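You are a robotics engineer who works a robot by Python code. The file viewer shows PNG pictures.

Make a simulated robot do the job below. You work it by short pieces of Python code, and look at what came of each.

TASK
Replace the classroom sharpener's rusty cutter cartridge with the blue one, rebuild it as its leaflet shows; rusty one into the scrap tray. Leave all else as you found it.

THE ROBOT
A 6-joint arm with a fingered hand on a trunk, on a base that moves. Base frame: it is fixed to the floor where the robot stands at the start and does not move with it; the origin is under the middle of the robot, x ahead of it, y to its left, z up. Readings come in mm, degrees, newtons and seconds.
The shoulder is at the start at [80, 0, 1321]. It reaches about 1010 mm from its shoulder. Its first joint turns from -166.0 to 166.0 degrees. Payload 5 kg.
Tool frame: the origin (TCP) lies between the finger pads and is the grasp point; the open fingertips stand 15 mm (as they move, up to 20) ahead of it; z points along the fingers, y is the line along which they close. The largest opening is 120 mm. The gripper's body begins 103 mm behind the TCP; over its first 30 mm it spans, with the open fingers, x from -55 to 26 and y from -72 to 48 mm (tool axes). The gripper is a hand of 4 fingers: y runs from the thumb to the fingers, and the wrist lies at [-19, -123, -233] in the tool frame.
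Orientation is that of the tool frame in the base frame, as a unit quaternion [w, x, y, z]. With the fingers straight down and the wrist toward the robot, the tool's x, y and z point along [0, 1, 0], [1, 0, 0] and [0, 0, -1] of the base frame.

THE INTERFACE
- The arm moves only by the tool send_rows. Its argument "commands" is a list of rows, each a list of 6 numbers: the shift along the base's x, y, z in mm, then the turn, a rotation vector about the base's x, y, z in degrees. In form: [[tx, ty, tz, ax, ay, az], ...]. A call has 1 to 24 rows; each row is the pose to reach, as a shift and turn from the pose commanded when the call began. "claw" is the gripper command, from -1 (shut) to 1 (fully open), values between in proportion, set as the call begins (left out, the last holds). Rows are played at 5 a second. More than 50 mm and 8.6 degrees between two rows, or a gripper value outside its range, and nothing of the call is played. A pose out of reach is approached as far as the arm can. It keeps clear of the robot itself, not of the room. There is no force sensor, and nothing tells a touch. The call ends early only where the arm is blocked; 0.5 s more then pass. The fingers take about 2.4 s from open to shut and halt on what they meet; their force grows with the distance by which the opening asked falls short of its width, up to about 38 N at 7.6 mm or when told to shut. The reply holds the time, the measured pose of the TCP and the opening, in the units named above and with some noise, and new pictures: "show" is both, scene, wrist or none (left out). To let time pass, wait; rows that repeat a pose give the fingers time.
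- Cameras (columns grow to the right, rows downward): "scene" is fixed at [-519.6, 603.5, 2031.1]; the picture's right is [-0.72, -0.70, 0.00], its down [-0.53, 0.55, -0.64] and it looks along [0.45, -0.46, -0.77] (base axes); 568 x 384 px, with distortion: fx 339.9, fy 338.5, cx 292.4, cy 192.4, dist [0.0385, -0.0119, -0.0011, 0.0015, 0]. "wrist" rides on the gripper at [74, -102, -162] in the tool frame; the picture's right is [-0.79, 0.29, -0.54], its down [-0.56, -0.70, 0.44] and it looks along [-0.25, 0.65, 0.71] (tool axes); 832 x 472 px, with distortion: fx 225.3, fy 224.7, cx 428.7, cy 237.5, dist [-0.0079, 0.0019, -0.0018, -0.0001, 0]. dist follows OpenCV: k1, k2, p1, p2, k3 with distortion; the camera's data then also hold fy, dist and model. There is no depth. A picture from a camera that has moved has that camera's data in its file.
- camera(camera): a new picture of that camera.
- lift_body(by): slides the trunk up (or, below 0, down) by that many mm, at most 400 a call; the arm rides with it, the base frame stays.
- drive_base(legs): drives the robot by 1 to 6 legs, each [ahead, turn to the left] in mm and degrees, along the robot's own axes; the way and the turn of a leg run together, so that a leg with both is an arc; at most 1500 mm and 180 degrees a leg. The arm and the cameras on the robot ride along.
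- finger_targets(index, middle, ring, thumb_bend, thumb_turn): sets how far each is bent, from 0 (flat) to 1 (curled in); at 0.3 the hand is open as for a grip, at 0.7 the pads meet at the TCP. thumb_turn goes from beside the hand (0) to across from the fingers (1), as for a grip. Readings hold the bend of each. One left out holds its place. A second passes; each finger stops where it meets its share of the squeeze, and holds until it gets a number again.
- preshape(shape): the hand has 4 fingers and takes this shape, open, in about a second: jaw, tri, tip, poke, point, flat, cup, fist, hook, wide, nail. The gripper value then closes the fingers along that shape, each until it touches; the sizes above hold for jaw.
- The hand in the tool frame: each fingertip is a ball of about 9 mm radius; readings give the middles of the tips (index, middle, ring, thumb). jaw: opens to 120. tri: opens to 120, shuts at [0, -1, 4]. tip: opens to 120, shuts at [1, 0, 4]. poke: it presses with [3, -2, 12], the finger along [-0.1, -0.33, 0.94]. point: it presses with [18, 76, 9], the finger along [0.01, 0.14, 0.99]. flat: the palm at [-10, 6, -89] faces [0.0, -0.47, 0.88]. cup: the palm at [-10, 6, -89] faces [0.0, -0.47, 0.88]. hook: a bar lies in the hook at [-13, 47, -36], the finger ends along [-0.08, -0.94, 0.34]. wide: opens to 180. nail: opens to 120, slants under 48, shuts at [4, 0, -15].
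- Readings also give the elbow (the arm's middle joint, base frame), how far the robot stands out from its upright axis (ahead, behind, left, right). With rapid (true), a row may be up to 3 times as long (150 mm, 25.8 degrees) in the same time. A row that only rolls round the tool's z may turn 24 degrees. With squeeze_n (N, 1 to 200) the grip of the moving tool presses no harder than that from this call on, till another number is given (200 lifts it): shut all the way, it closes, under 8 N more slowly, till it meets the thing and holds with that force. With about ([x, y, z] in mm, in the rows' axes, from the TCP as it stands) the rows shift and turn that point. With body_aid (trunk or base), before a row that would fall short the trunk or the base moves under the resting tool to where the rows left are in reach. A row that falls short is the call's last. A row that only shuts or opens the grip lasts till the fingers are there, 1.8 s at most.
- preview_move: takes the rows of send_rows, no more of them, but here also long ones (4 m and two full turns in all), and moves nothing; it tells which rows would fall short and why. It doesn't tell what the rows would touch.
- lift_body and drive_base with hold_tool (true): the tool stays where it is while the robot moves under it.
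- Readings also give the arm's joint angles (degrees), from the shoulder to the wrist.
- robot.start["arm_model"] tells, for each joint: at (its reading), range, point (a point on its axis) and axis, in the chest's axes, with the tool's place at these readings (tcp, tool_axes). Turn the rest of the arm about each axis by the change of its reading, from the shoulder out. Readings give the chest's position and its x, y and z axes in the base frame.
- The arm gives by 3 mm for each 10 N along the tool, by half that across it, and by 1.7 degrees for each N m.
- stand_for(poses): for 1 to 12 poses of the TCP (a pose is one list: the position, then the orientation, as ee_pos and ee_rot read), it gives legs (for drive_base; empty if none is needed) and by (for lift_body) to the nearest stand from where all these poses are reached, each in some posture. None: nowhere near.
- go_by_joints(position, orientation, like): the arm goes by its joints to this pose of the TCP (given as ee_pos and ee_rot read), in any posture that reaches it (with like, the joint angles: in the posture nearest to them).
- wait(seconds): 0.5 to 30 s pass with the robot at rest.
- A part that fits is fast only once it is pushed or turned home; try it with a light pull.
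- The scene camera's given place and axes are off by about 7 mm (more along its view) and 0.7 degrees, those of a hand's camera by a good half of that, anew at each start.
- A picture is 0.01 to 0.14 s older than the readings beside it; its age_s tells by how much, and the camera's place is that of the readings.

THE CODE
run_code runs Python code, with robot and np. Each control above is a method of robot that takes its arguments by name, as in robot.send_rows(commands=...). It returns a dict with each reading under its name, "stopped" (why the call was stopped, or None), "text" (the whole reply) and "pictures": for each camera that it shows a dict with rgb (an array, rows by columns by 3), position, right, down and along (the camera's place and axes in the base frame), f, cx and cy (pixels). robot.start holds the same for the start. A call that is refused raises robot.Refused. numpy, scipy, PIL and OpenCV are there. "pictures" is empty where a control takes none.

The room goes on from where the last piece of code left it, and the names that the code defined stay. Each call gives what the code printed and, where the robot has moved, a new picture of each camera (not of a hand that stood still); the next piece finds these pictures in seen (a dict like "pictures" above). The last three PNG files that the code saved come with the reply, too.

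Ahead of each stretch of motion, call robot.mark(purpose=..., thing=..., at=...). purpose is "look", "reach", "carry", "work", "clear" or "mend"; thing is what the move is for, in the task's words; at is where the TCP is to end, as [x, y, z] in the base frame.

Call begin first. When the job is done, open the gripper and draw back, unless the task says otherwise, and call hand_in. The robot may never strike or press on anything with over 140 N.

Request:
begin()

```text
The code runs in /workdir/runs/start0.
time_s: 0.0
ee_pos: [595.0, -18.8, 899.7]
ee_rot: [0.0, 0.707, 0.707, 0.0]
gripper_width: 119.7
shape: jaw
bend: [0.3, 0.3, 0.3, 0.3, 0.97]
fingertips: [[8.2, 68.0, 4.0], [-13.1, 69.1, 5.4], [-35.1, 68.6, 0.1], [0.1, -68.5, 1.6]]
joint angles: [5.6, 11.6, 0.0, 121.6, 3.4, -96.3, -4.1]
elbow: [197.0, -12.1, 929.8]
trunk travel left (down, up): [-600.0, 240.0]
robot x, y, heading: [2.2, 1.8, -0.1]
stands out: [687.0, 296.0, 338.0, 338.0]
chest position: [-1.1, -0.9, 1321.4]
chest axes: [[1.0, 0.0, -0.0001], [0.0, 1.0, 0.0], [0.0001, 0.0, 1.0]]
at 0 s; pictures: scene, wrist
```

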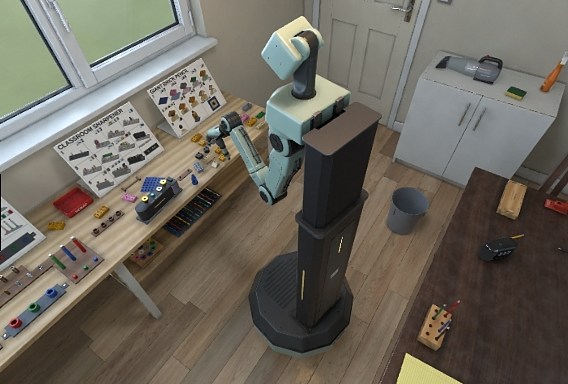

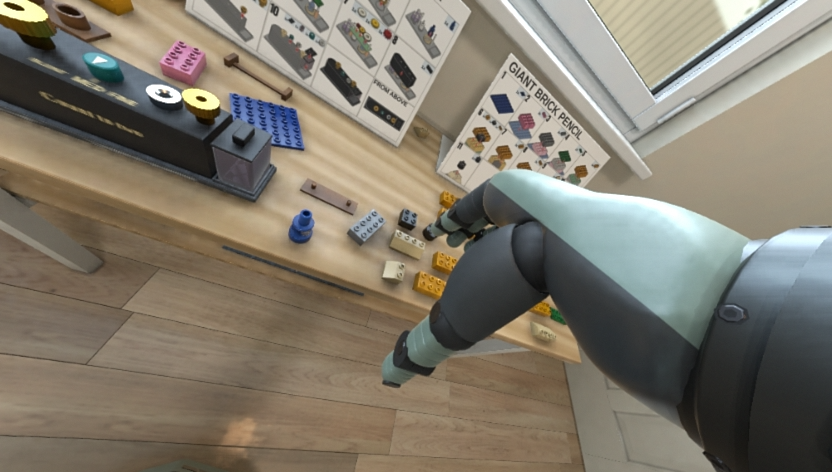

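```python
import numpy as np, cv2
from PIL import Image
print({k:(v if k not in('pictures','text') else '') for k,v in robot.start.items()})
print(robot.start['text'])
for k,p in robot.start['pictures'].items():
    print(k,{a:b for a,b in p.items() if a!='rgb'})
def up(p,box,s,name):
    im=Image.fromarray(p['rgb'] if isinstance(p,dict) else p).crop(box)
    im=im.resize((int(im.width*s),int(im.height*s)),Image.LANCZOS); im.save(name)
S=robot.start['pictures']
up(S['scene'],(0,50,290,330),4,'a.png')
up(S['wrist'],(0,0,480,300),3,'b.png')
```

```text
{'stopped': None, 'text': '', 'time_s': 0.0, 'ee_pos': [595.0, -18.8, 899.7], 'ee_rot': [0.0, 0.707, 0.707, 0.0], 'gripper_width': 119.7, 'shape': 'jaw', 'bend': [0.3, 0.3, 0.3, 0.3, 0.97], 'fingertips': [[8.2, 68.0, 4.0], [-13.1, 69.1, 5.4], [-35.1, 68.6, 0.1], [0.1, -68.5, 1.6]], 'joint angles': [5.6, 11.6, 0.0, 121.6, 3.4, -96.3, -4.1], 'elbow': [197.0, -12.1, 929.8], 'trunk travel left (down, up)': [-600.0, 240.0], 'robot x, y, heading': [2.2, 1.8, -0.1], 'stands out': [687.0, 296.0, 338.0, 338.0], 'chest position': [-1.1, -0.9, 1321.4], 'chest axes': [[1.0, 0.0, -0.0001], [0.0, 1.0, 0.0], [0.0001, 0.0, 1.0]], 'pictures': '', 'arm_model': {'at': [5.6, 11.58, 0.0, 121.6, 3.38, -96.3, -4.1], 'range': [[-164.0, 164.0], [-66.0, 124.0], [0.0, 0.0], [2.0, 147.0], [-164.0, 164.0], [-115.0, 115.0], [-172.0, 172.0]], 'point': [[79.9, 0.0, 105.1], [79.9, 0.0, 0.1], [104.3, -2.4, -119.6], [199.0, -11.7, -391.0], [304.3, -22.0, -344.8], [472.1, -38.4, -186.6], [514.2, -38.4, -242.5]], 'axis': [[0.0001, 0.0, -1.0], [-0.0976, -0.9952, 0.0], [0.0, 0.0, 0.0], [-0.0976, -0.9952, 0.0], [0.7257, -0.0711, 0.6843], [-0.0573, -0.9974, -0.043], [0.6019, -0.0002, -0.7986]], 'slides': [False, False, False, False, False, False, False], 'tcp': [595.0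, -19.0, -419.6], 'tool_axes': [[0.0001, 1.0, -0.0001], [1.0, -0.0001, 0.0001], [0.0001, -0.0001, -1.0]]}}
time_s: 0.0
ee_pos: [595.0, -18.8, 899.7]
ee_rot: [0.0, 0.707, 0.707, 0.0]
gripper_width: 119.7
shape: jaw
bend: [0.3, 0.3, 0.3, 0.3, 0.97]
fingertips: [[8.2, 68.0, 4.0], [-13.1, 69.1, 5.4], [-35.1, 68.6, 0.1], [0.1, -68.5, 1.6]]
joint angles: [5.6, 11.6, 0.0, 121.6, 3.4, -96.3, -4.1]
elbow: [197.0, -12.1, 929.8]
trunk travel left (down, up): [-600.0, 240.0]
robot x, y, heading: [2.2, 1.8, -0.1]
stands out: [687.0, 296.0, 338.0, 338.0]
chest position: [-1.1, -0.9, 1321.4]
chest axes: [[1.0, 0.0, -0.0001], [0.0, 1.0, 0.0], [0.0001, 0.0, 1.0]]
scene {'position': array([-519.6,  603.5, 2031.1]), 'right': array([-0.7182, -0.6959,  0.    ]), 'down': array([-0.5324,  0.5495, -0.6439]), 'along': array([ 0.4481, -0.4624, -0.7651]), 'f': 339.9, 'cx': 292.4, 'cy': 192.4, 'fy': 338.5, 'dist': array([ 0.0385, -0.0119, -0.0011,  0.0015,  0.    ]), 'model': 'radial', 'age_s': 0.049}
wrist {'position': array([ 494.,   56., 1063.]), 'right': array([ 0.2882, -0.7887,  0.5431]), 'down': array([-0.7015, -0.56  , -0.4408]), 'along': array([ 0.6518, -0.2539, -0.7146]), 'f': 225.3, 'cx': 428.7, 'cy': 237.5, 'fy': 224.7, 'dist': array([-0.0079,  0.0019, -0.0018, -0.0001,  0.    ]), 'model': 'radial', 'age_s': 0.028}
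at 0 s; pictures: a.png, b.png
```

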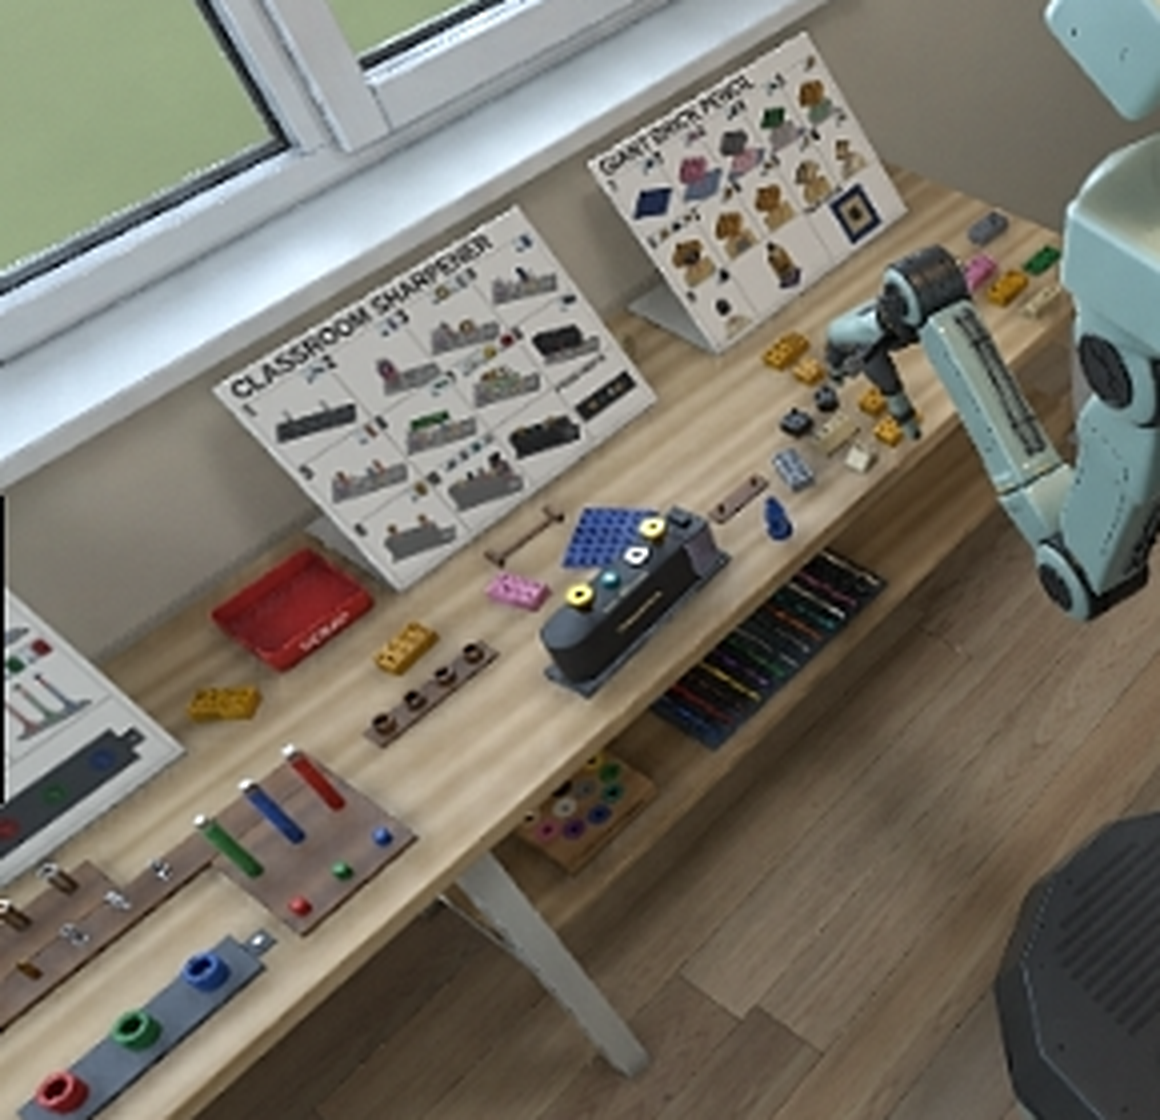

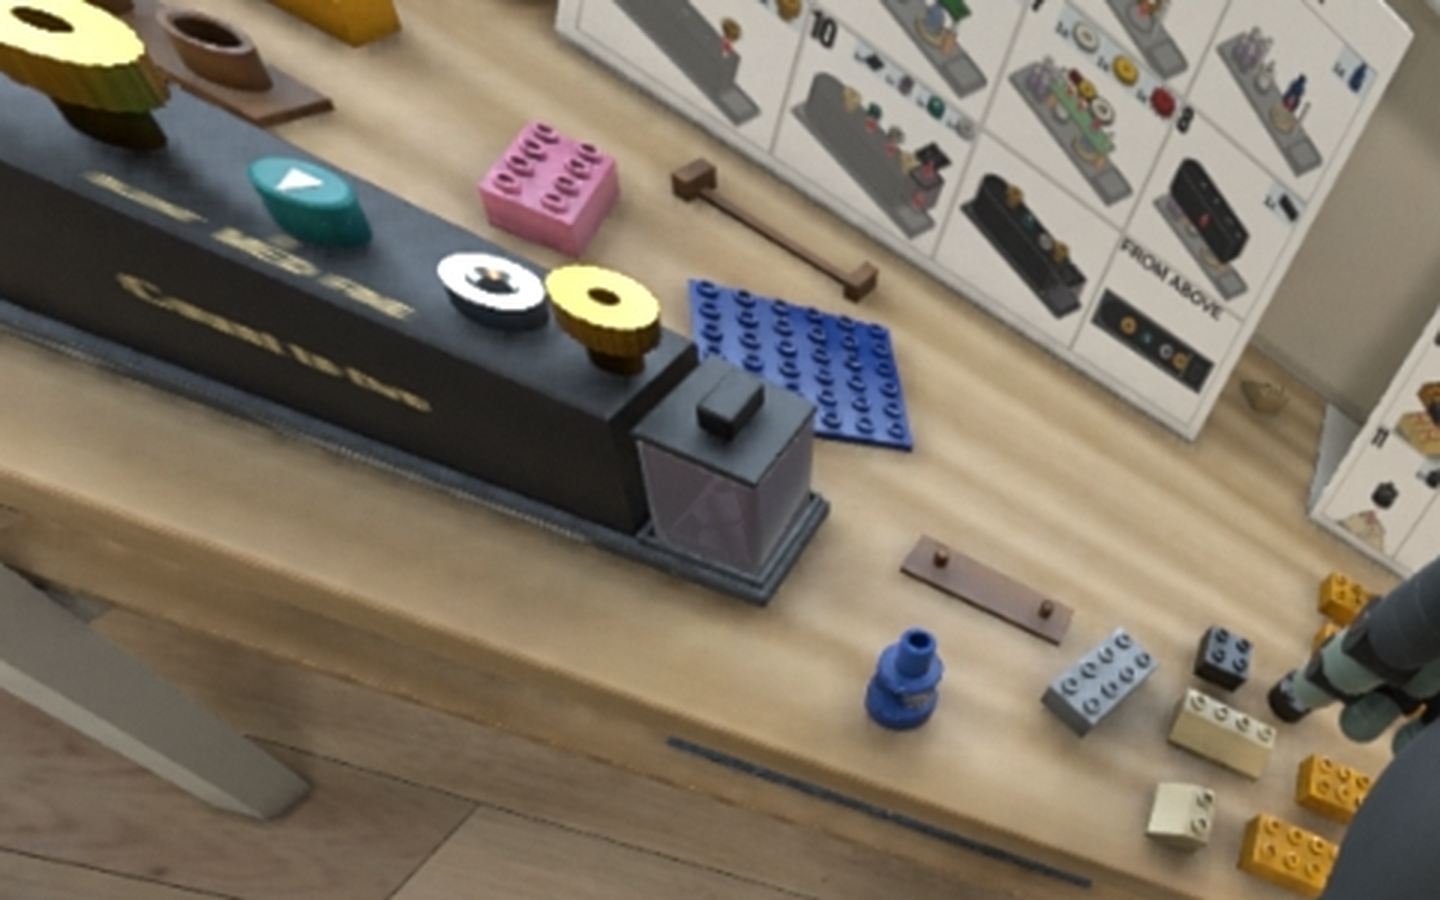

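```python
from scipy.spatial.transform import Rotation as Rot
np.set_printoptions(precision=1,suppress=True,linewidth=150)
def K(p): return np.array([[p['f'],0,p['cx']],[0,p.get('fy',p['f']),p['cy']],[0,0,1.]])
def Rc(p):
    M=np.array([p['right'],p['down'],p['along']],float)
    u,s,vt=np.linalg.svd(M); return u@vt
def ray(p,uv):
    n=cv2.undistortPoints(np.array([[uv]],float),K(p),np.array(p['dist'],float))[0,0]
    d=Rc(p).T@np.array([n[0],n[1],1]); return np.array(p['position'],float),d/np.linalg.norm(d)
def proj(p,X):
    X=np.atleast_2d(np.array(X,float)); c=(X-p['position'])@Rc(p).T
    return cv2.projectPoints(c,np.zeros(3),np.zeros(3),K(p),np.array(p['dist'],float))[0][:,0]
def onz(p,uv,z):
    o,d=ray(p,uv); return o+d*(z-o[2])/d[2]
def tri(obs):
    A=np.zeros((3,3));b=np.zeros(3);rs=[ray(p,uv) for p,uv in obs]
    for o,d in rs:
        M=np.eye(3)-np.outer(d,d);A+=M;b+=M@o
    X=np.linalg.solve(A,b)
    return X,[round(float(np.linalg.norm(np.cross(X-o,d))),1) for o,d in rs]
sc=S['scene'];w0=S['wrist']
def a(u,v): return (u/4-0.375,50+v/4-0.375)
def b(u,v): return (u/3-1/3,v/3-1/3)
for n,A_,B_ in [('blue top',(772,502),(918,638)),('yel R',(653,526),(604,295)),('yel L',(579,595),(52,18)),('white',(637,554),(491,277)),('teal',(609,578),(300,180)),('leaflet BR',(657,399),(1190,440)),('leaflet BL',(401,591),(557,33)),('leaf TR',(517,206),(1413,35)),('plate corner',(564,566),(690,282)),('peg1',(722,510),(941,556)),('peg2',(755,484),(1046,607)),('pink',(518,588),(548,170)),('base corner',(730,560),(765,602))]:
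    print(n,tri([(sc,a(*A_)),(w0,b(*B_))]))
```

```text
blue top (array([648.1, 120.1, 792.2]), [6.5, 6.5])
yel R (array([669.6, 256.2, 838.1]), [3.6, 3.6])
yel L (array([642.5, 370.7, 834.2]), [4.6, 4.6])
white (array([662.2, 288.6, 820.6]), [4.0, 4.0])
teal (array([651.7, 331.2, 821.9]), [4.0, 4.0])
leaflet BR (array([948.5,  99.5, 752.3]), [1.0, 1.0])
leaflet BL (array([889.9, 497.6, 737.6]), [0.7, 0.7])
leaf TR (array([1108.1,  123.2,  992.3]), [4.5, 4.5])
plate corner (array([790. , 339.9, 737.5]), [3.8, 3.8])
peg1 (array([724.8, 153.6, 746.1]), [5.7, 5.7])
peg2 (array([734.7,  97.4, 746.2]), [6.8, 6.8])
pink (array([782.5, 399.5, 752.1]), [3.4, 3.4])
base corner (array([657. , 192. , 733.2]), [5.7, 5.7])
at 0 s; pictures: none, as the robot has not moved
```

```python
def snap(cam='wrist',n=4):
    ps=[robot.camera(camera=cam)['pictures'][cam] for i in range(n)]
    p=dict(ps[-1]); p['rgb']=np.clip(np.mean([q['rgb'].astype(float) for q in ps],0)+.5,0,255).astype(np.uint8)
    p['position']=np.mean([q['position'] for q in ps],0)
    for k in('right','down','along'): p[k]=np.mean([q[k] for q in ps],0)
    return p
def rect(p,O,U,V,w,h,s):
    uu,vv=np.meshgrid(np.arange(int(w*s))/s,np.arange(int(h*s))/s)
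    X=np.array(O)+uu[...,None]*np.array(U)+vv[...,None]*np.array(V)
    c=(X.reshape(-1,3)-p['position'])@Rc(p).T
    x=c[:,0]/c[:,2];y=c[:,1]/c[:,2];k1,k2,p1,p2,k3=p['dist'];r2=x*x+y*y
    f=1+k1*r2+k2*r2*r2
    xd=x*f+2*p1*x*y+p2*(r2+2*x*x);yd=y*f+p1*(r2+2*y*y)+2*p2*x*y
    mx=(xd*p['f']+p['cx']);my=(yd*p['fy']+p['cy']);mx[c[:,2]<=0]=-10
    return cv2.remap(p['rgb'],mx.reshape(uu.shape).astype(np.float32),my.reshape(uu.shape).astype(np.float32),cv2.INTER_CUBIC)
def top(p,z,x0,x1,y0,y1,s,name=None,grid=50):
    im=rect(p,[x1,y1,z],[0,-1,0],[-1,0,0],y1-y0,x1-x0,s).copy()
    if grid:
        for y in range(int(np.ceil(y0/grid))*grid,int(y1)+1,grid):
            u=int((y1-y)*s);cv2.line(im,(u,0),(u,10),(255,0,0),1);cv2.putText(im,str(y),(u+2,20),0,.4,(255,0,0),1)
            for x in range(int(np.ceil(x0/grid))*grid,int(x1)+1,grid):
                cv2.drawMarker(im,(u,int((x1-x)*s)),(255,0,0),cv2.MARKER_CROSS,5,1)
        for x in range(int(np.ceil(x0/grid))*grid,int(x1)+1,grid):
            v=int((x1-x)*s);cv2.line(im,(0,v),(10,v),(255,0,0),1);cv2.putText(im,str(x),(12,v+4),0,.4,(255,0,0),1)
    if name: Image.fromarray(im).save(name)
    return im
sc=snap('scene',8);w0=snap('wrist',8)
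print(w0['position'],sc['position'])
top(sc,735,500,1150,-150,950,1.4,'a.png')
top(w0,735,500,1000,-150,650,1.9,'b.png')
BL=np.array([890,498,738.]);BR=np.array([948,100,745.]);TR=np.array([1108,123,992.])
U=(BR-BL)/np.linalg.norm(BR-BL);V=(BR-TR)/np.linalg.norm(BR-TR);TL=BL+TR-BR
Image.fromarray(rect(sc,TL-20*U-20*V,U,V,440,340,3)).save('c.png')
```

```text
[ 494.   56. 1063.] [-519.6  603.5 2031.1]
at 0 s; pictures: a.png, b.png, c.png
```

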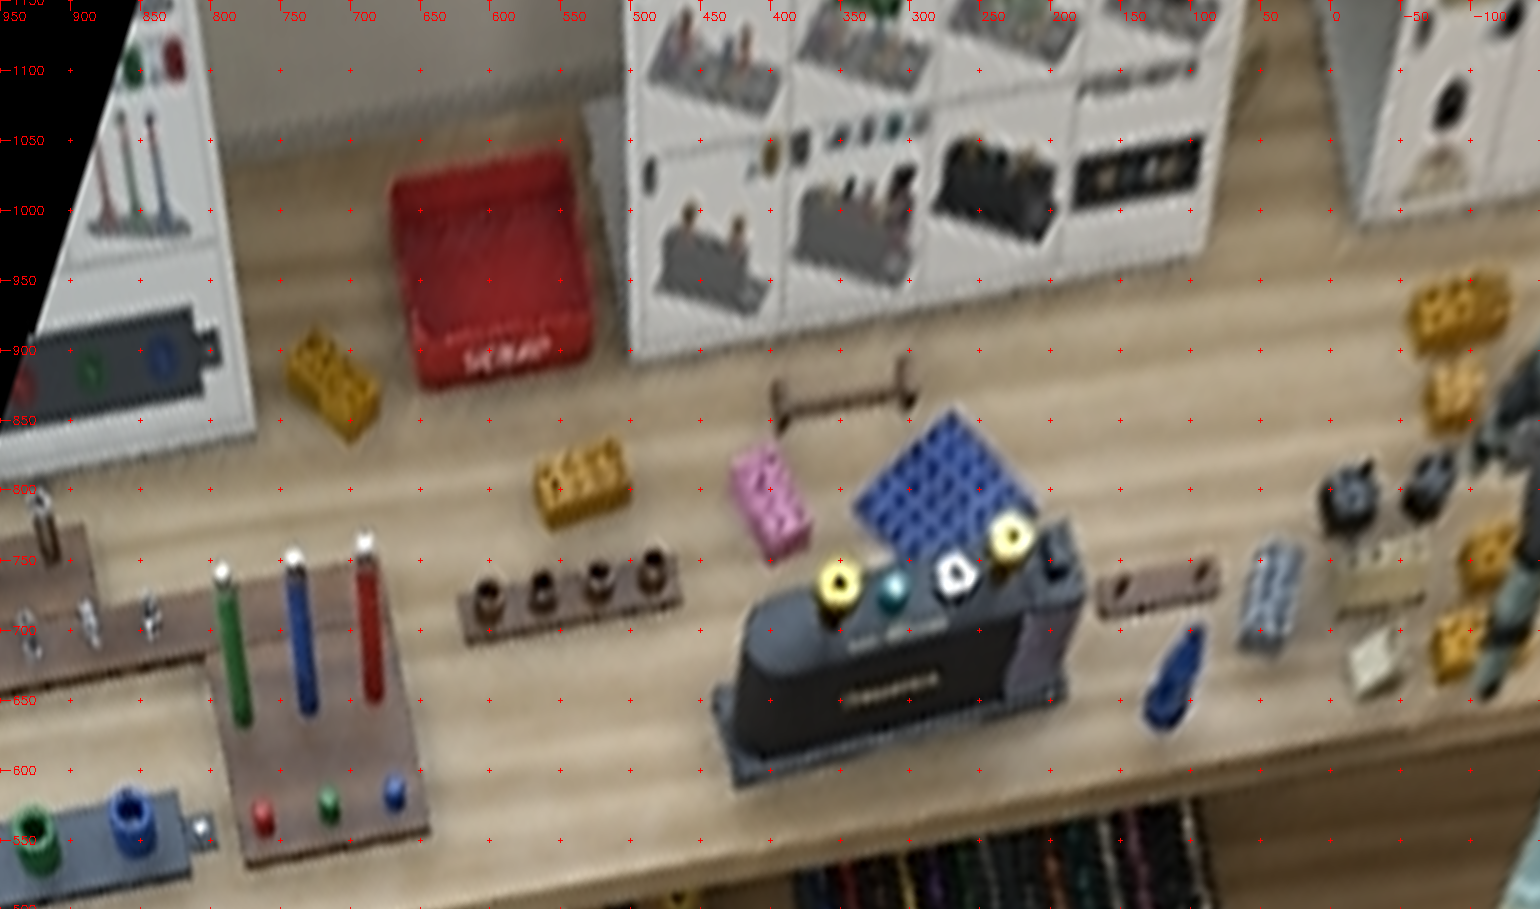

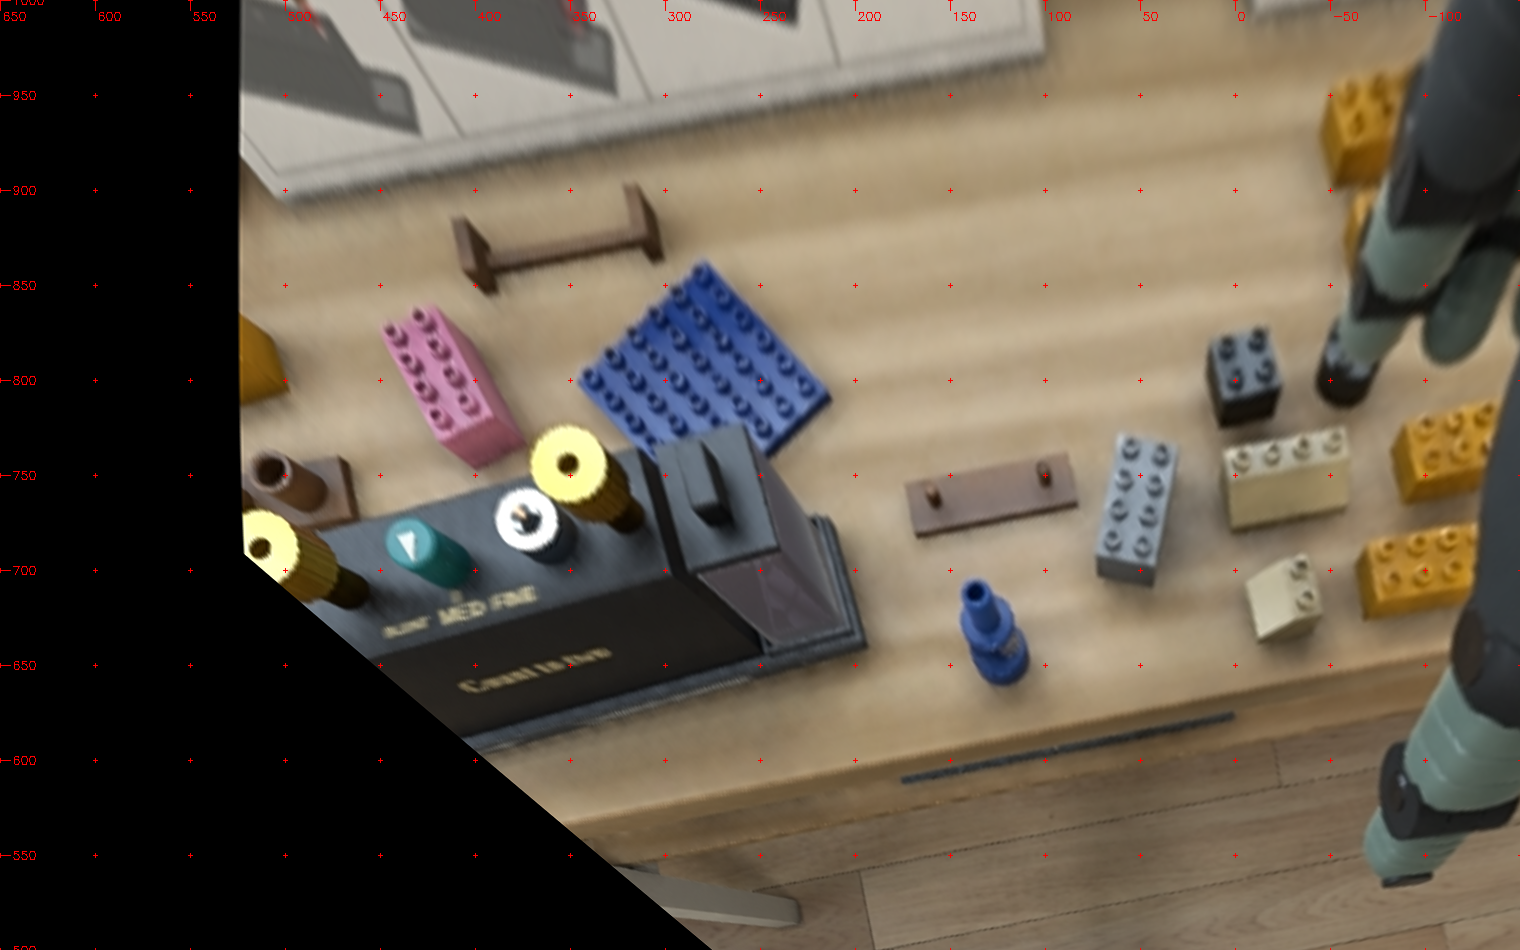

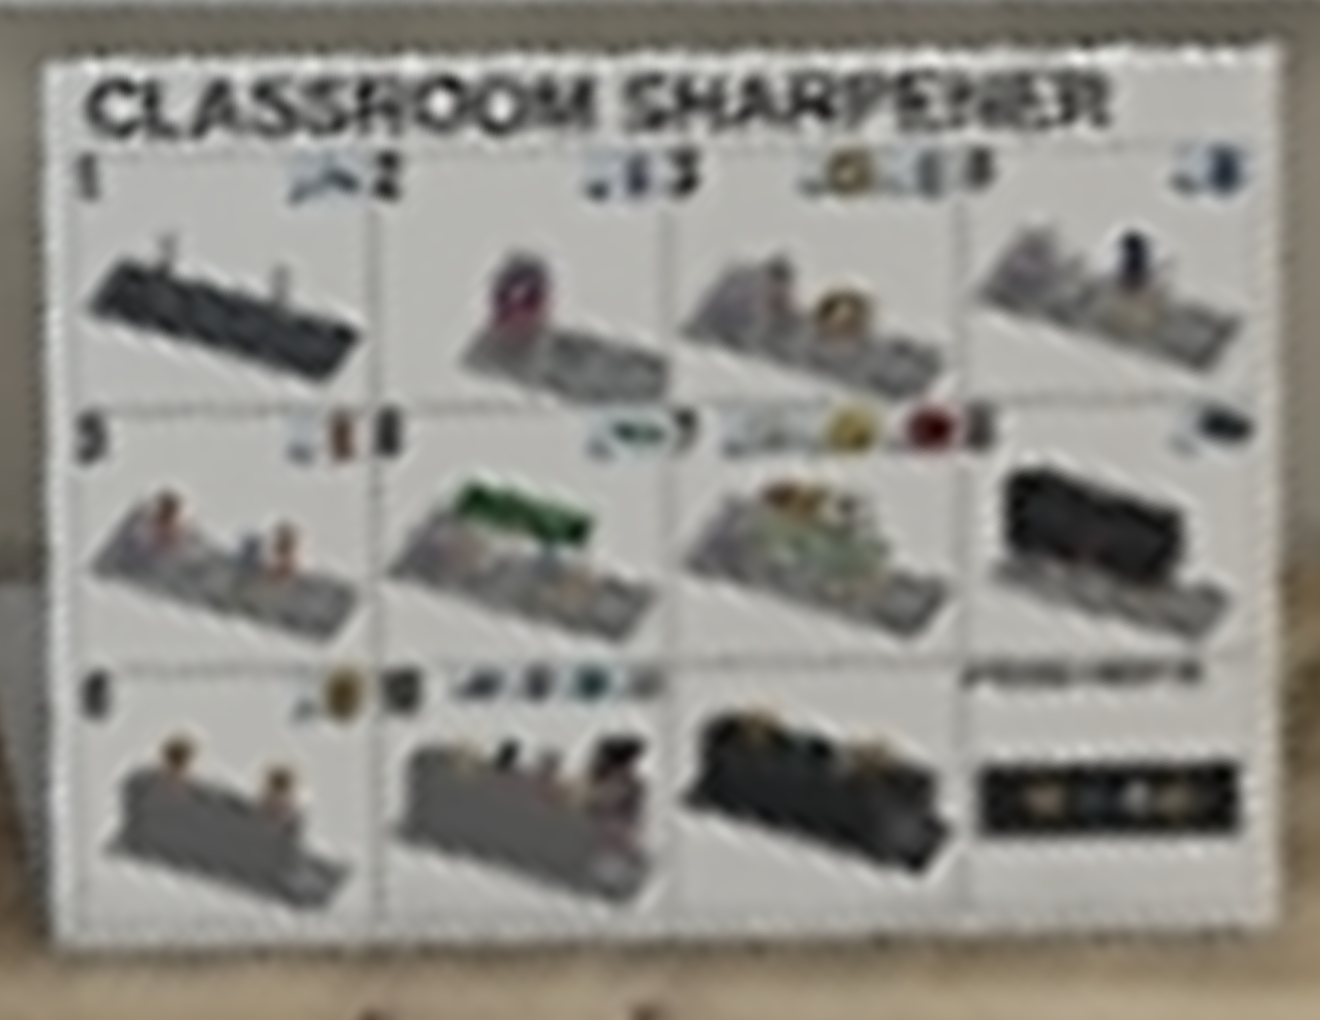

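```python
from scipy.optimize import least_squares
AM=robot.start['arm_model']
q0=np.array(AM['at']);PT=np.array(AM['point']);AX=np.array(AM['axis']);RG=np.array(AM['range'])
T0=np.array(AM['tcp']);R0=np.array(AM['tool_axes']).T
J=[0,1,3,4,5,6]
def fk(q,pts=False):
    R=np.eye(3);t=np.zeros(3);P=[]
    for j in J:
        P.append(R@PT[j]+t)
        r=Rot.from_rotvec(AX[j]/np.linalg.norm(AX[j])*np.radians(q[j]-q0[j])).as_matrix()
        t=t+R@(PT[j]-r@PT[j]);R=R@r
    return (R@T0+t,R@R0,P) if pts else (R@T0+t,R@R0)
def Rz(a): return Rot.from_euler('z',a,degrees=True).as_matrix()
def Ry(a): return Rot.from_euler('y',a,degrees=True).as_matrix()
def Rx(a): return Rot.from_euler('x',a,degrees=True).as_matrix()
RD=np.array([[0,1,0],[1,0,0],[0,0,-1.]]).T
def ik(p,R,base,qi=None):
    # base=(x,y,heading,chest z)
    B=Rz(base[2]);pc=B.T@(np.array(p)-[base[0],base[1],base[3]]);Rr=B.T@R
    qi=q0.copy() if qi is None else np.array(qi,float)
    def f(x):
        q=qi.copy();q[J]=x;t,r=fk(q)
        return np.r_[t-pc,200*Rot.from_matrix(r@Rr.T).as_rotvec()]
    s=least_squares(f,np.clip(qi[J],RG[J,0]+.01,RG[J,1]-.01),bounds=(RG[J,0],RG[J,1]),max_nfev=40)
    q=qi.copy();q[J]=s.x
    return q,np.linalg.norm(s.fun)
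def yawrange(p,base,y0=12,tilt=0):
    q,e=ik(p,Rz(y0)@Ry(tilt)@RD,base)
    if e>1: return None
    out=[]
    for sg in(-1,1):
        qq=q;a=0
        while a<200:
            q2,e=ik(p,Rz(y0+sg*(a+10))@Ry(tilt)@RD,base,qq)
            if e>1 or np.abs(q2-qq).max()>35:break
            qq=q2;a+=10
        out.append(y0+sg*a)
    return out,q.round()
for base in [(0,0,0,1321),(0,0,0,1500),(100,250,10,1321),(100,250,10,1450),(150,300,10,1450),(150,300,10,1560)]:
    print(base)
    for p in[(668,258,835),(642,372,835),(650,120,770),(720,600,760),(860,350,760),(930,590,800)]:
        print('  ',p,yawrange(p,base))
```

```text
(0, 0, 0, 1321)
   (668, 258, 835) ([-98, 132], array([-24.,  23.,   0.,  92.,  -8., -79.,  11.]))
   (642, 372, 835) ([-68, 122], array([-36.,  28.,   0.,  84., -15., -78.,  23.]))
   (650, 120, 770) ([-128, 142], array([ -9.,  12.,   0.,  96.,   2., -72.,  -3.]))
   (720, 600, 760) None
   (860, 350, 760) None
   (930, 590, 800) None
(0, 0, 0, 1500)
   (668, 258, 835) ([-48, 82], array([-24.,  21.,   0.,  64., -10., -49.,  16.]))
   (642, 372, 835) ([-28, 72], array([-36.,  28.,   0.,  54., -19., -49.,  33.]))
   (650, 120, 770) ([-68, 72], array([ -9.,  14.,   0.,  63.,   2., -41.,  -4.]))
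   (720, 600, 760) None
   (860, 350, 760) None
   (930, 590, 800) None
(100, 250, 10, 1321)
   (668, 258, 835) ([-78, 82], array([ 18.,   4.,   0., 118.,  12., -87., -17.]))
   (642, 372, 835) ([-58, 92], array([ -0.,   1.,   0., 122.,   1., -86.,  -1.]))
   (650, 120, 770) ([-108, 82], array([ 38.,   5.,   0., 106.,  23., -82., -37.]))
   (720, 600, 760) ([-78, 122], array([-24.,  20.,   0.,  83., -14., -69.,  23.]))
   (860, 350, 760) ([-78, 72], array([  6.,  28.,   0.,  71.,   5., -62.,  -9.]))
   (930, 590, 800) ([12, 12], array([-14.,  62.,   0.,  12., -12., -38.,  19.]))
(100, 250, 10, 1450)
   (668, 258, 835) ([-118, 132], array([ 18.,  -0.,   0., 101.,  13., -66., -21.]))
   (642, 372, 835) ([-98, 142], array([ -0.,  -4.,   0., 105.,   1., -64.,  -2.]))
   (650, 120, 770) ([-178, 122], array([ 38.,   3.,   0.,  86.,  26., -62., -47.]))
   (720, 600, 760) ([-38, 82], array([-24.,  22.,   0.,  59., -18., -47.,  31.]))
   (860, 350, 760) ([-38, 32], array([  6.,  33.,   0.,  41.,   8., -37., -13.]))
   (930, 590, 800) None
(150, 300, 10, 1450)
   (668, 258, 835) ([-108, 102], array([ 27.,  -6.,   0., 107.,  18., -69., -31.]))
   (642, 372, 835) ([-88, 112], array([  7., -12.,   0., 112.,   6., -64., -10.]))
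   (650, 120, 770) ([-188, 142], array([ 48.,   1.,   0.,  88.,  30., -67., -56.]))
   (720, 600, 760) ([-68, 112], array([-23.,  10.,   0.,  76., -16., -52.,  27.]))
   (860, 350, 760) ([-68, 62], array([ 11.,  22.,   0.,  59.,  11., -45., -18.]))
   (930, 590, 800) None
(150, 300, 10, 1560)
   (668, 258, 835) ([-168, 162], array([ 27.,  -5.,   0.,  87.,  22., -51., -38.]))
   (642, 372, 835) ([-158, 172], array([  7., -10.,   0.,  92.,   8., -46., -13.]))
   (650, 120, 770) ([-128, 62], array([ 48.,   6.,   0.,  63.,  37., -50., -70.]))
   (720, 600, 760) ([-18, 62], array([-23.,  18.,   0.,  44., -26., -30.,  39.]))
   (860, 350, 760) None
   (930, 590, 800) None
at 0 s; pictures: none, as the robot has not moved
```

```python
print('leg foot',onz(sc,(158,317),0), 'base rim',onz(sc,(249,300),100))
print('shelf edge', tri([(sc,a(885,580)),(w0,b(1090,883))]))
for base in [(160,215,25,1400),(160,215,25,1450),(160,215,25,1500)]:
    print(base)
    for p in[(668,258,835),(642,372,835),(642,372,930),(650,120,770),(720,600,760),(860,350,760),(850,130,780),(930,590,800)]:
        print('  ',p,yawrange(p,base))
```

```text
leg foot [567.6 627.1   0. ] base rim [219.3 205.9 100. ]
shelf edge (array([762.2, -62.9, 379.4]), [5.4, 5.4])
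(160, 215, 25, 1400)
   (668, 258, 835) ([-88, 92], array([ 31.,  -7.,   0., 117.,  11., -74., -18.]))
   (642, 372, 835) ([-68, 112], array([ 10., -10.,   0., 119.,  -2., -72.,   3.]))
   (642, 372, 930) ([-48, 82], array([ 10.,  -4.,   0., 131.,  -2., -90.,   2.]))
   (650, 120, 770) ([-128, 102], array([ 55.,  -5.,   0., 103.,  25., -71., -44.]))
   (720, 600, 760) ([-68, 122], array([-15.,  15.,   0.,  78., -19., -60.,  32.]))
   (860, 350, 760) ([-78, 82], array([ 19.,  20.,   0.,  70.,   4., -53.,  -7.]))
   (850, 130, 780) ([-108, 72], array([ 43.,  22.,   0.,  71.,  20., -61., -35.]))
   (930, 590, 800) ([12, 22], array([ -2.,  51.,   0.,  21., -15., -37.,  24.]))
(160, 215, 25, 1450)
   (668, 258, 835) ([-98, 112], array([ 31.,  -8.,   0., 109.,  12., -66., -20.]))
   (642, 372, 835) ([-88, 122], array([ 10., -11.,   0., 111.,  -2., -64.,   3.]))
   (642, 372, 930) ([-58, 92], array([ 10.,  -8.,   0., 125.,  -2., -80.,   3.]))
   (650, 120, 770) ([-178, 152], array([ 55.,  -4.,   0.,  94.,  27., -63., -48.]))
   (720, 600, 760) ([-48, 102], array([-15.,  16.,   0.,  68., -21., -52.,  36.]))
   (860, 350, 760) ([-58, 62], array([ 19.,  21.,   0.,  59.,   5., -44.,  -8.]))
   (850, 130, 780) ([-88, 52], array([ 43.,  23.,   0.,  61.,  22., -53., -39.]))
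   (930, 590, 800) None
(160, 215, 25, 1500)
   (668, 258, 835) ([-128, 152], array([ 31.,  -8.,   0., 101.,  13., -58., -22.]))
   (642, 372, 835) ([-108, 162], array([ 10., -11.,   0., 103.,  -2., -55.,   4.]))
   (642, 372, 930) ([-68, 112], array([ 10., -10.,   0., 118.,  -2., -71.,   3.]))
   (650, 120, 770) ([-178, 152], array([ 55.,  -3.,   0.,  85.,  29., -56., -53.]))
   (720, 600, 760) ([-28, 82], array([-15.,  19.,   0.,  55., -24., -42.,  41.]))
   (860, 350, 760) ([-38, 42], array([ 19.,  25.,   0.,  44.,   6., -33., -10.]))
   (850, 130, 780) ([-78, 32], array([ 43.,  26.,   0.,  46.,  26., -43., -45.]))
   (930, 590, 800) None
at 0 s; pictures: none, as the robot has not moved
```

```python
robot.mark(purpose='reach',thing='classroom sharpener',at=[710,450,1000])
r=robot.lift_body(by=100)
r=robot.drive_base(legs=[[35,78],[240,-53]])
print(r['text'])
```

```text
time_s: 9.3
ee_pos: [714.1, 443.7, 1000.9]
ee_rot: [0.0, 0.533, 0.846, 0.0]
gripper_width: 119.6
shape: jaw
bend: [0.3, 0.3, 0.3, 0.3, 0.97]
fingertips: [[8.2, 68.0, 4.0], [-13.1, 69.1, 5.4], [-35.1, 68.6, 0.1], [0.1, -68.5, 1.6]]
joint angles: [5.5, 11.5, 0.0, 121.6, 3.3, -96.2, -4.1]
elbow: [354.4, 279.2, 1034.5]
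trunk travel left (down, up): [-700.0, 140.0]
robot x, y, heading: [166.6, 203.4, 25.6]
stands out: [687.0, 296.0, 338.0, 338.0]
chest position: [169.7, 203.7, 1421.1]
chest axes: [[0.902, 0.4318, -0.0003], [-0.4318, 0.902, 0.0001], [0.0004, 0.0, 1.0]]
at 9 s; pictures: scene, wrist
```

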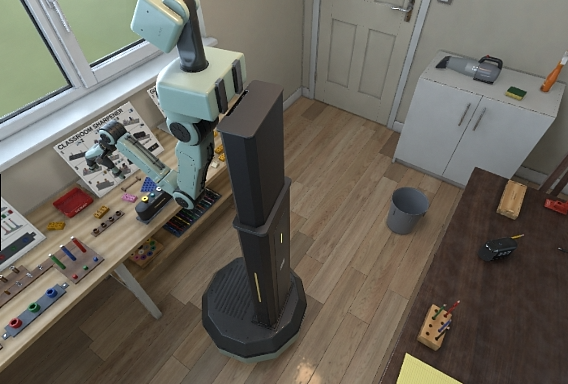

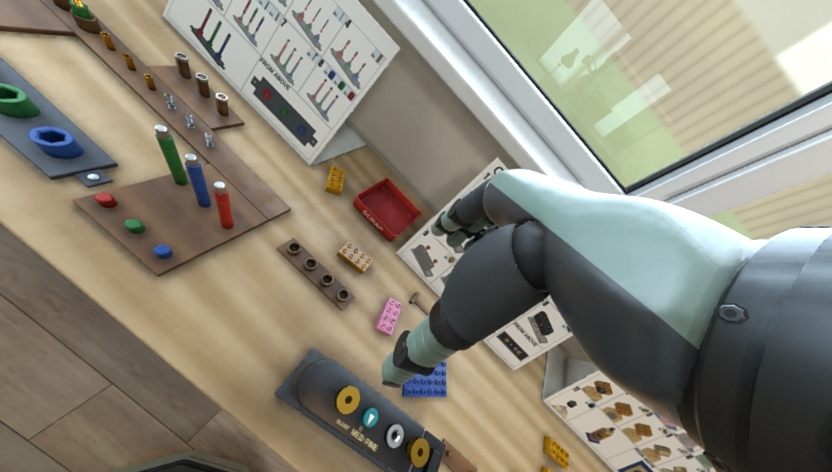

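```python
w1=snap('wrist',4)
def q2R(q): return Rot.from_quat([q[1],q[2],q[3],q[0]]).as_matrix()
def R2q(R): q=Rot.from_matrix(R).as_quat(); return [q[3],q[0],q[1],q[2]]
CR=RD.T@Rc(w0).T   # camera axes (columns) in the tool frame
CP=np.array([74,-102,-162.])
print(CR.round(3).tolist(), RD.T@(w0['position']-[595,-18.8,899.7]))
def vcam(p,R):
    M=R@CR; return dict(w0,position=np.array(p)+R@CP,right=M[:,0],down=M[:,1],along=M[:,2])
BASE=(169.7,203.7,25.6,1421.1)
poly=np.array([(375,370),(425,300),(462,245),(425,225),(485,168),(540,163),(620,193),(750,228),(832,218),(832,472),(690,472),(680,410),(600,375),(550,295),(480,340),(400,395)],np.float32)
N=np.cross(U,V);N*=-np.sign(N[0]);print(N)
pts=np.array([TL+U*u+V*v for u in(15,100,200,300,390) for v in (35,110,190,280)])
hand=np.array([[x,y,z] for x in(-60,29) for y in(-80,88) for z in(-100,14)]+[[-19,-123,-233],[74,-102,-162]],float)
def score(x):
    p=x[:3];R=Rz(x[3])@Ry(x[4])@Rx(x[5])@RD
    H=p+hand@R.T
    pen=max(0,35-((H-BL)@N).min())+max(0,865-H[:,2].min())
    c=vcam(p,R)
    if (((pts-c['position'])@c['along'])<20).any(): return 1e3
    uv=proj(c,pts);du=proj(c,pts+U)-uv;dv=proj(c,pts+V)-uv
    m=np.sqrt(np.abs(du[:,0]*dv[:,1]-du[:,1]*dv[:,0]))
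    pen+=np.maximum(0,5-uv).sum()+np.maximum(0,uv-[827,467]).sum()
    pen+=sum(max(0,cv2.pointPolygonTest(poly,(float(u),float(v)),True)) for u,v in uv)
    return pen*.02-np.exp(np.log(m).mean())-m.min()*.5
from scipy.optimize import minimize
rng=np.random.default_rng(0);res=[]
for i in range(14):
    x=np.array([800,200,930,-30,-10,0])+rng.normal(size=6)*[40,60,40,25,20,20]
    s=minimize(score,x,method='Powell',bounds=[(600,1000),(0,500),(860,1100),(-70,40),(-60,40),(-45,45)],options=dict(maxfev=700))
    q,e=ik(s.x[:3],Rz(s.x[3])@Ry(s.x[4])@Rx(s.x[5])@RD,BASE)
    print(round(s.fun,2),s.x,q.round(),round(e,1))
```

```text
[[-0.789, -0.56, -0.254], [0.288, -0.701, 0.652], [-0.543, 0.441, 0.715]] [  74.8 -101.  -163.3]
[-0.8 -0.1  0.5]
-1.09 [819.3 192.1 955.6 -27.4 -20.7   7.2] [ 25.   3.   0. 113. -20. -60.  30.] 0.0
-0.76 [ 600.8  427.9 1079.9  -69.3    7.5   -2.1] [ -18.    3.    0.  136.  -45. -115.   77.] 110.3
-1.05 [876.2 269.5 965.8 -28.2 -20.1  -5.9] [ 10.  17.   0.  97. -42. -73.  40.] 0.0
-1.07 [855.6 153.7 980.6  -3.5 -22.4  -3.9] [ 36.   9.   0. 109.   3. -59.  -8.] 0.0
-0.91 [847.2 345.8 908.8 -59.5 -19.2   4.4] [ -2.  24.   0.  77. -56. -90.  83.] 0.0
-0.98 [ 866.6  206.3 1008.6  -32.    -5.7    7.1] [ 25.  21.   0. 106. -16. -86.  30.] 0.0
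-1.01 [741.    0.  945.7 -22.2 -17.2  21.2] [ 68.   4.   0. 108.  36. -66. -16.] 0.0
-1.01 [813.  150.9 940.6 -37.8  27.4  26.7] [ 45.  22.   0.  94.  16. -97.  37.] 0.0
-0.97 [780.9 324.5 944.3 -60.2  17.4  13.1] [  14.   17.    0.  106.  -16. -105.   71.] 0.0
-0.86 [726.4 223.7 947.2 -12.6 -42.2 -13.2] [  9. -17.   0. 116. -65. -44.  56.] 0.0
-0.71 [614.7 421.9 999.6 -42.4 -55.4 -14.8] [ -36.    8.    0.   89.  -97. -115.   72.] 0.7
code7:30: OptimizeWarning: Initial guess is not within the specified bounds
  s=minimize(score,x,method='Powell',bounds=[(600,1000),(0,500),(860,1100),(-70,40),(-60,40),(-45,45)],options=dict(maxfev=700))
-0.82 [905.1 320.8 999.6 -59.2  -9.    0.8] [  5.  36.   0.  77. -45. -98.  67.] 0.0
-0.95 [ 726.1  223.9 1002.9  -63.    30.3   18.1] [  34.   13.    0.  121.    3. -115.   66.] 11.2
-0.86 [870.5 350.8 963.2 -41.  -30.4 -20.5] [ -6.  32.   0.  65. -70. -92.  65.] 0.0
at 9 s; pictures: none, as the robot has not moved
```

```python
class St: pass
st=St(); st.p=np.array(r['ee_pos']); st.R=q2R(r['ee_rot']); st.r=r
LOG=[]
def ori(yaw=0,pitch=0,roll=0): return Rz(yaw)@Ry(pitch)@Rx(roll)@RD
def rows_for(wps,v=40,w=7,ease=True):
    # wps: list of (p,R); polyline with eased start and end
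    P=[st.p]+[np.array(p,float) for p,R in wps];Rs=[st.R]
    for p,R in wps: Rs.append(Rs[-1] if R is None else R)
    vs=v if hasattr(v,'__len__') else [v]*len(wps)
    L=[max(np.linalg.norm(P[i+1]-P[i])/vs[i],np.degrees(Rot.from_matrix(Rs[i+1]@Rs[i].T).magnitude())/w,1e-6) for i in range(len(wps))]
    C=np.r_[0,np.cumsum(L)];T=C[-1]
    n=int(np.ceil(T+(1 if ease and T>1.5 else 0)-1e-6));n=max(n,1)
    if ease and n>=3:
        wts=np.ones(n);wts[0]=wts[-1]=.5;ss=np.cumsum(wts)/wts.sum()*T
    else: ss=np.arange(1,n+1)/n*T
    out=[]
    for s in ss:
        i=min(np.searchsorted(C,s-1e-9)-1,len(L)-1);i=max(i,0);t=(s-C[i])/L[i]
        out.append((P[i]+t*(P[i+1]-P[i]),Rot.from_rotvec(t*Rot.from_matrix(Rs[i+1]@Rs[i].T).as_rotvec()).as_matrix()@Rs[i]))
    return out
def torows(ps): return [[float(x) for x in np.r_[p-st.p,Rot.from_matrix(R@st.R.T).as_rotvec(degrees=True)]] for p,R in ps]
def brief(r):
    R=q2R(r['ee_rot']);e=Rot.from_matrix(R@st.R.T).as_rotvec(degrees=True)
    print('t',r['time_s'],'pos',r['ee_pos'],'err',np.array(r['ee_pos'])-st.p,'rerr',e,'w',r['gripper_width'],'stop',r['stopped'])
def play(ps,**kw):
    for i in range(0,len(ps),24):
        ch=ps[i:i+24]
        r=robot.send_rows(commands=torows(ch),**kw);kw.pop('claw',None)
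        st.p,st.R=ch[-1];st.r=r;LOG.append(r)
        if r['stopped']:
            print(r['text']);break
    brief(r);return r
def go(*wps,v=40,w=7,ease=True,**kw):
    wps=[x if isinstance(x,tuple) and len(x)==2 else (x,None) for x in wps]
    return play(rows_for(wps,v,w,ease),**kw)
def look(n=4):
    p=snap('wrist',n);p['ee']=np.array(st.r['ee_pos']);p['R']=q2R(st.r['ee_rot']);return p
Rl=ori(-22,-20,5)
print(robot.preview_move(commands=torows(rows_for([([830,185,950],Rl)])))['text'])
robot.mark(purpose='look',thing='sharpener leaflet',at=[830,185,950])
r=go(([830,185,950],Rl))
w2=look(8)
Image.fromarray(rect(w2,TL-20*U-20*V,U,V,440,340,3.6)).save('c.png')
```

```text
every row is in reach
fingertips at the last pose, as now bent (base frame): [[893.0, 169.0, 970.0], [886.0, 148.0, 968.0], [877.0, 127.0, 970.0], [770.0, 210.0, 924.0]]
t 11.4 pos [829.1, 185.6, 948.8] err [-0.9  0.6 -1.2] rerr [-0.1  0.2  0.3] w 119.6 stop None
at 11 s; pictures: scene, wrist, c.png
```

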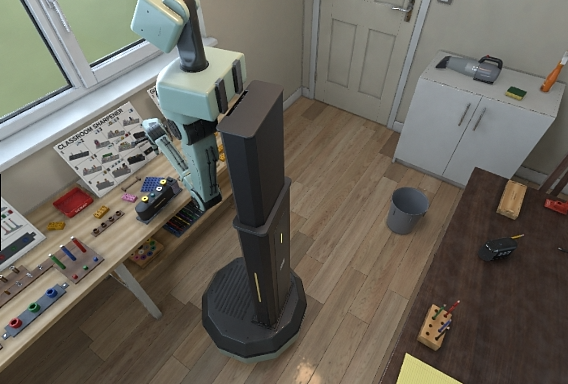

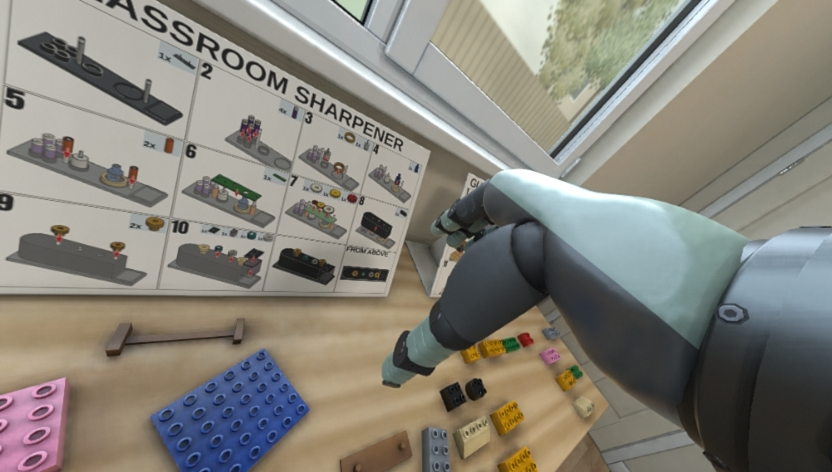

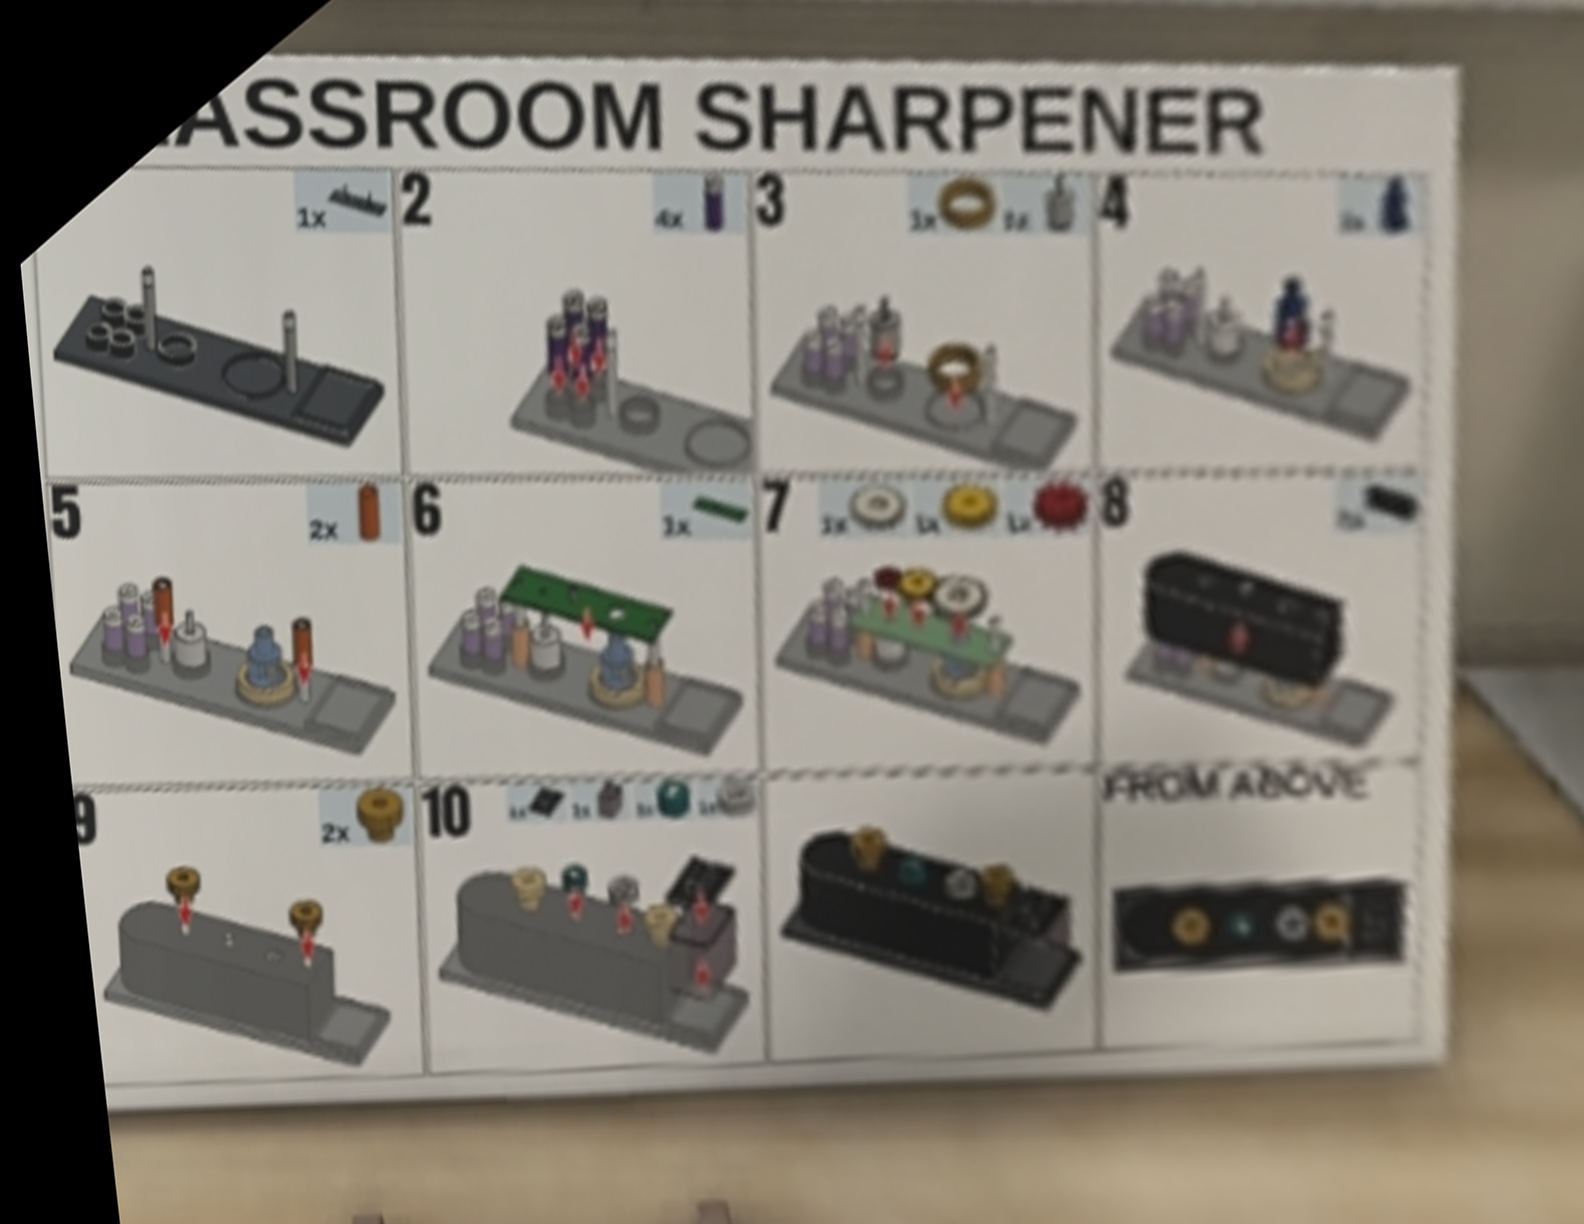

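```python
w2=look(16)
def sharp(im,s=3,k=.9):
    return np.clip(im.astype(float)*(1+k)-k*cv2.GaussianBlur(im.astype(float),(0,0),s),0,255).astype(np.uint8)
O=TL-20*U-20*V
Image.fromarray(sharp(rect(w2,O+10*U+130*V,U,V,205,170,7.5),6)).save('a.png')
Image.fromarray(sharp(rect(w2,O+205*U+45*V,U,V,195,170,7.5),8)).save('b.png')
Image.fromarray(sharp(rect(w2,O+110*U+210*V,U,V,290,90,5.5),6)).save('c.png')
```

```text
at 11 s; pictures: a.png, b.png, c.png
```

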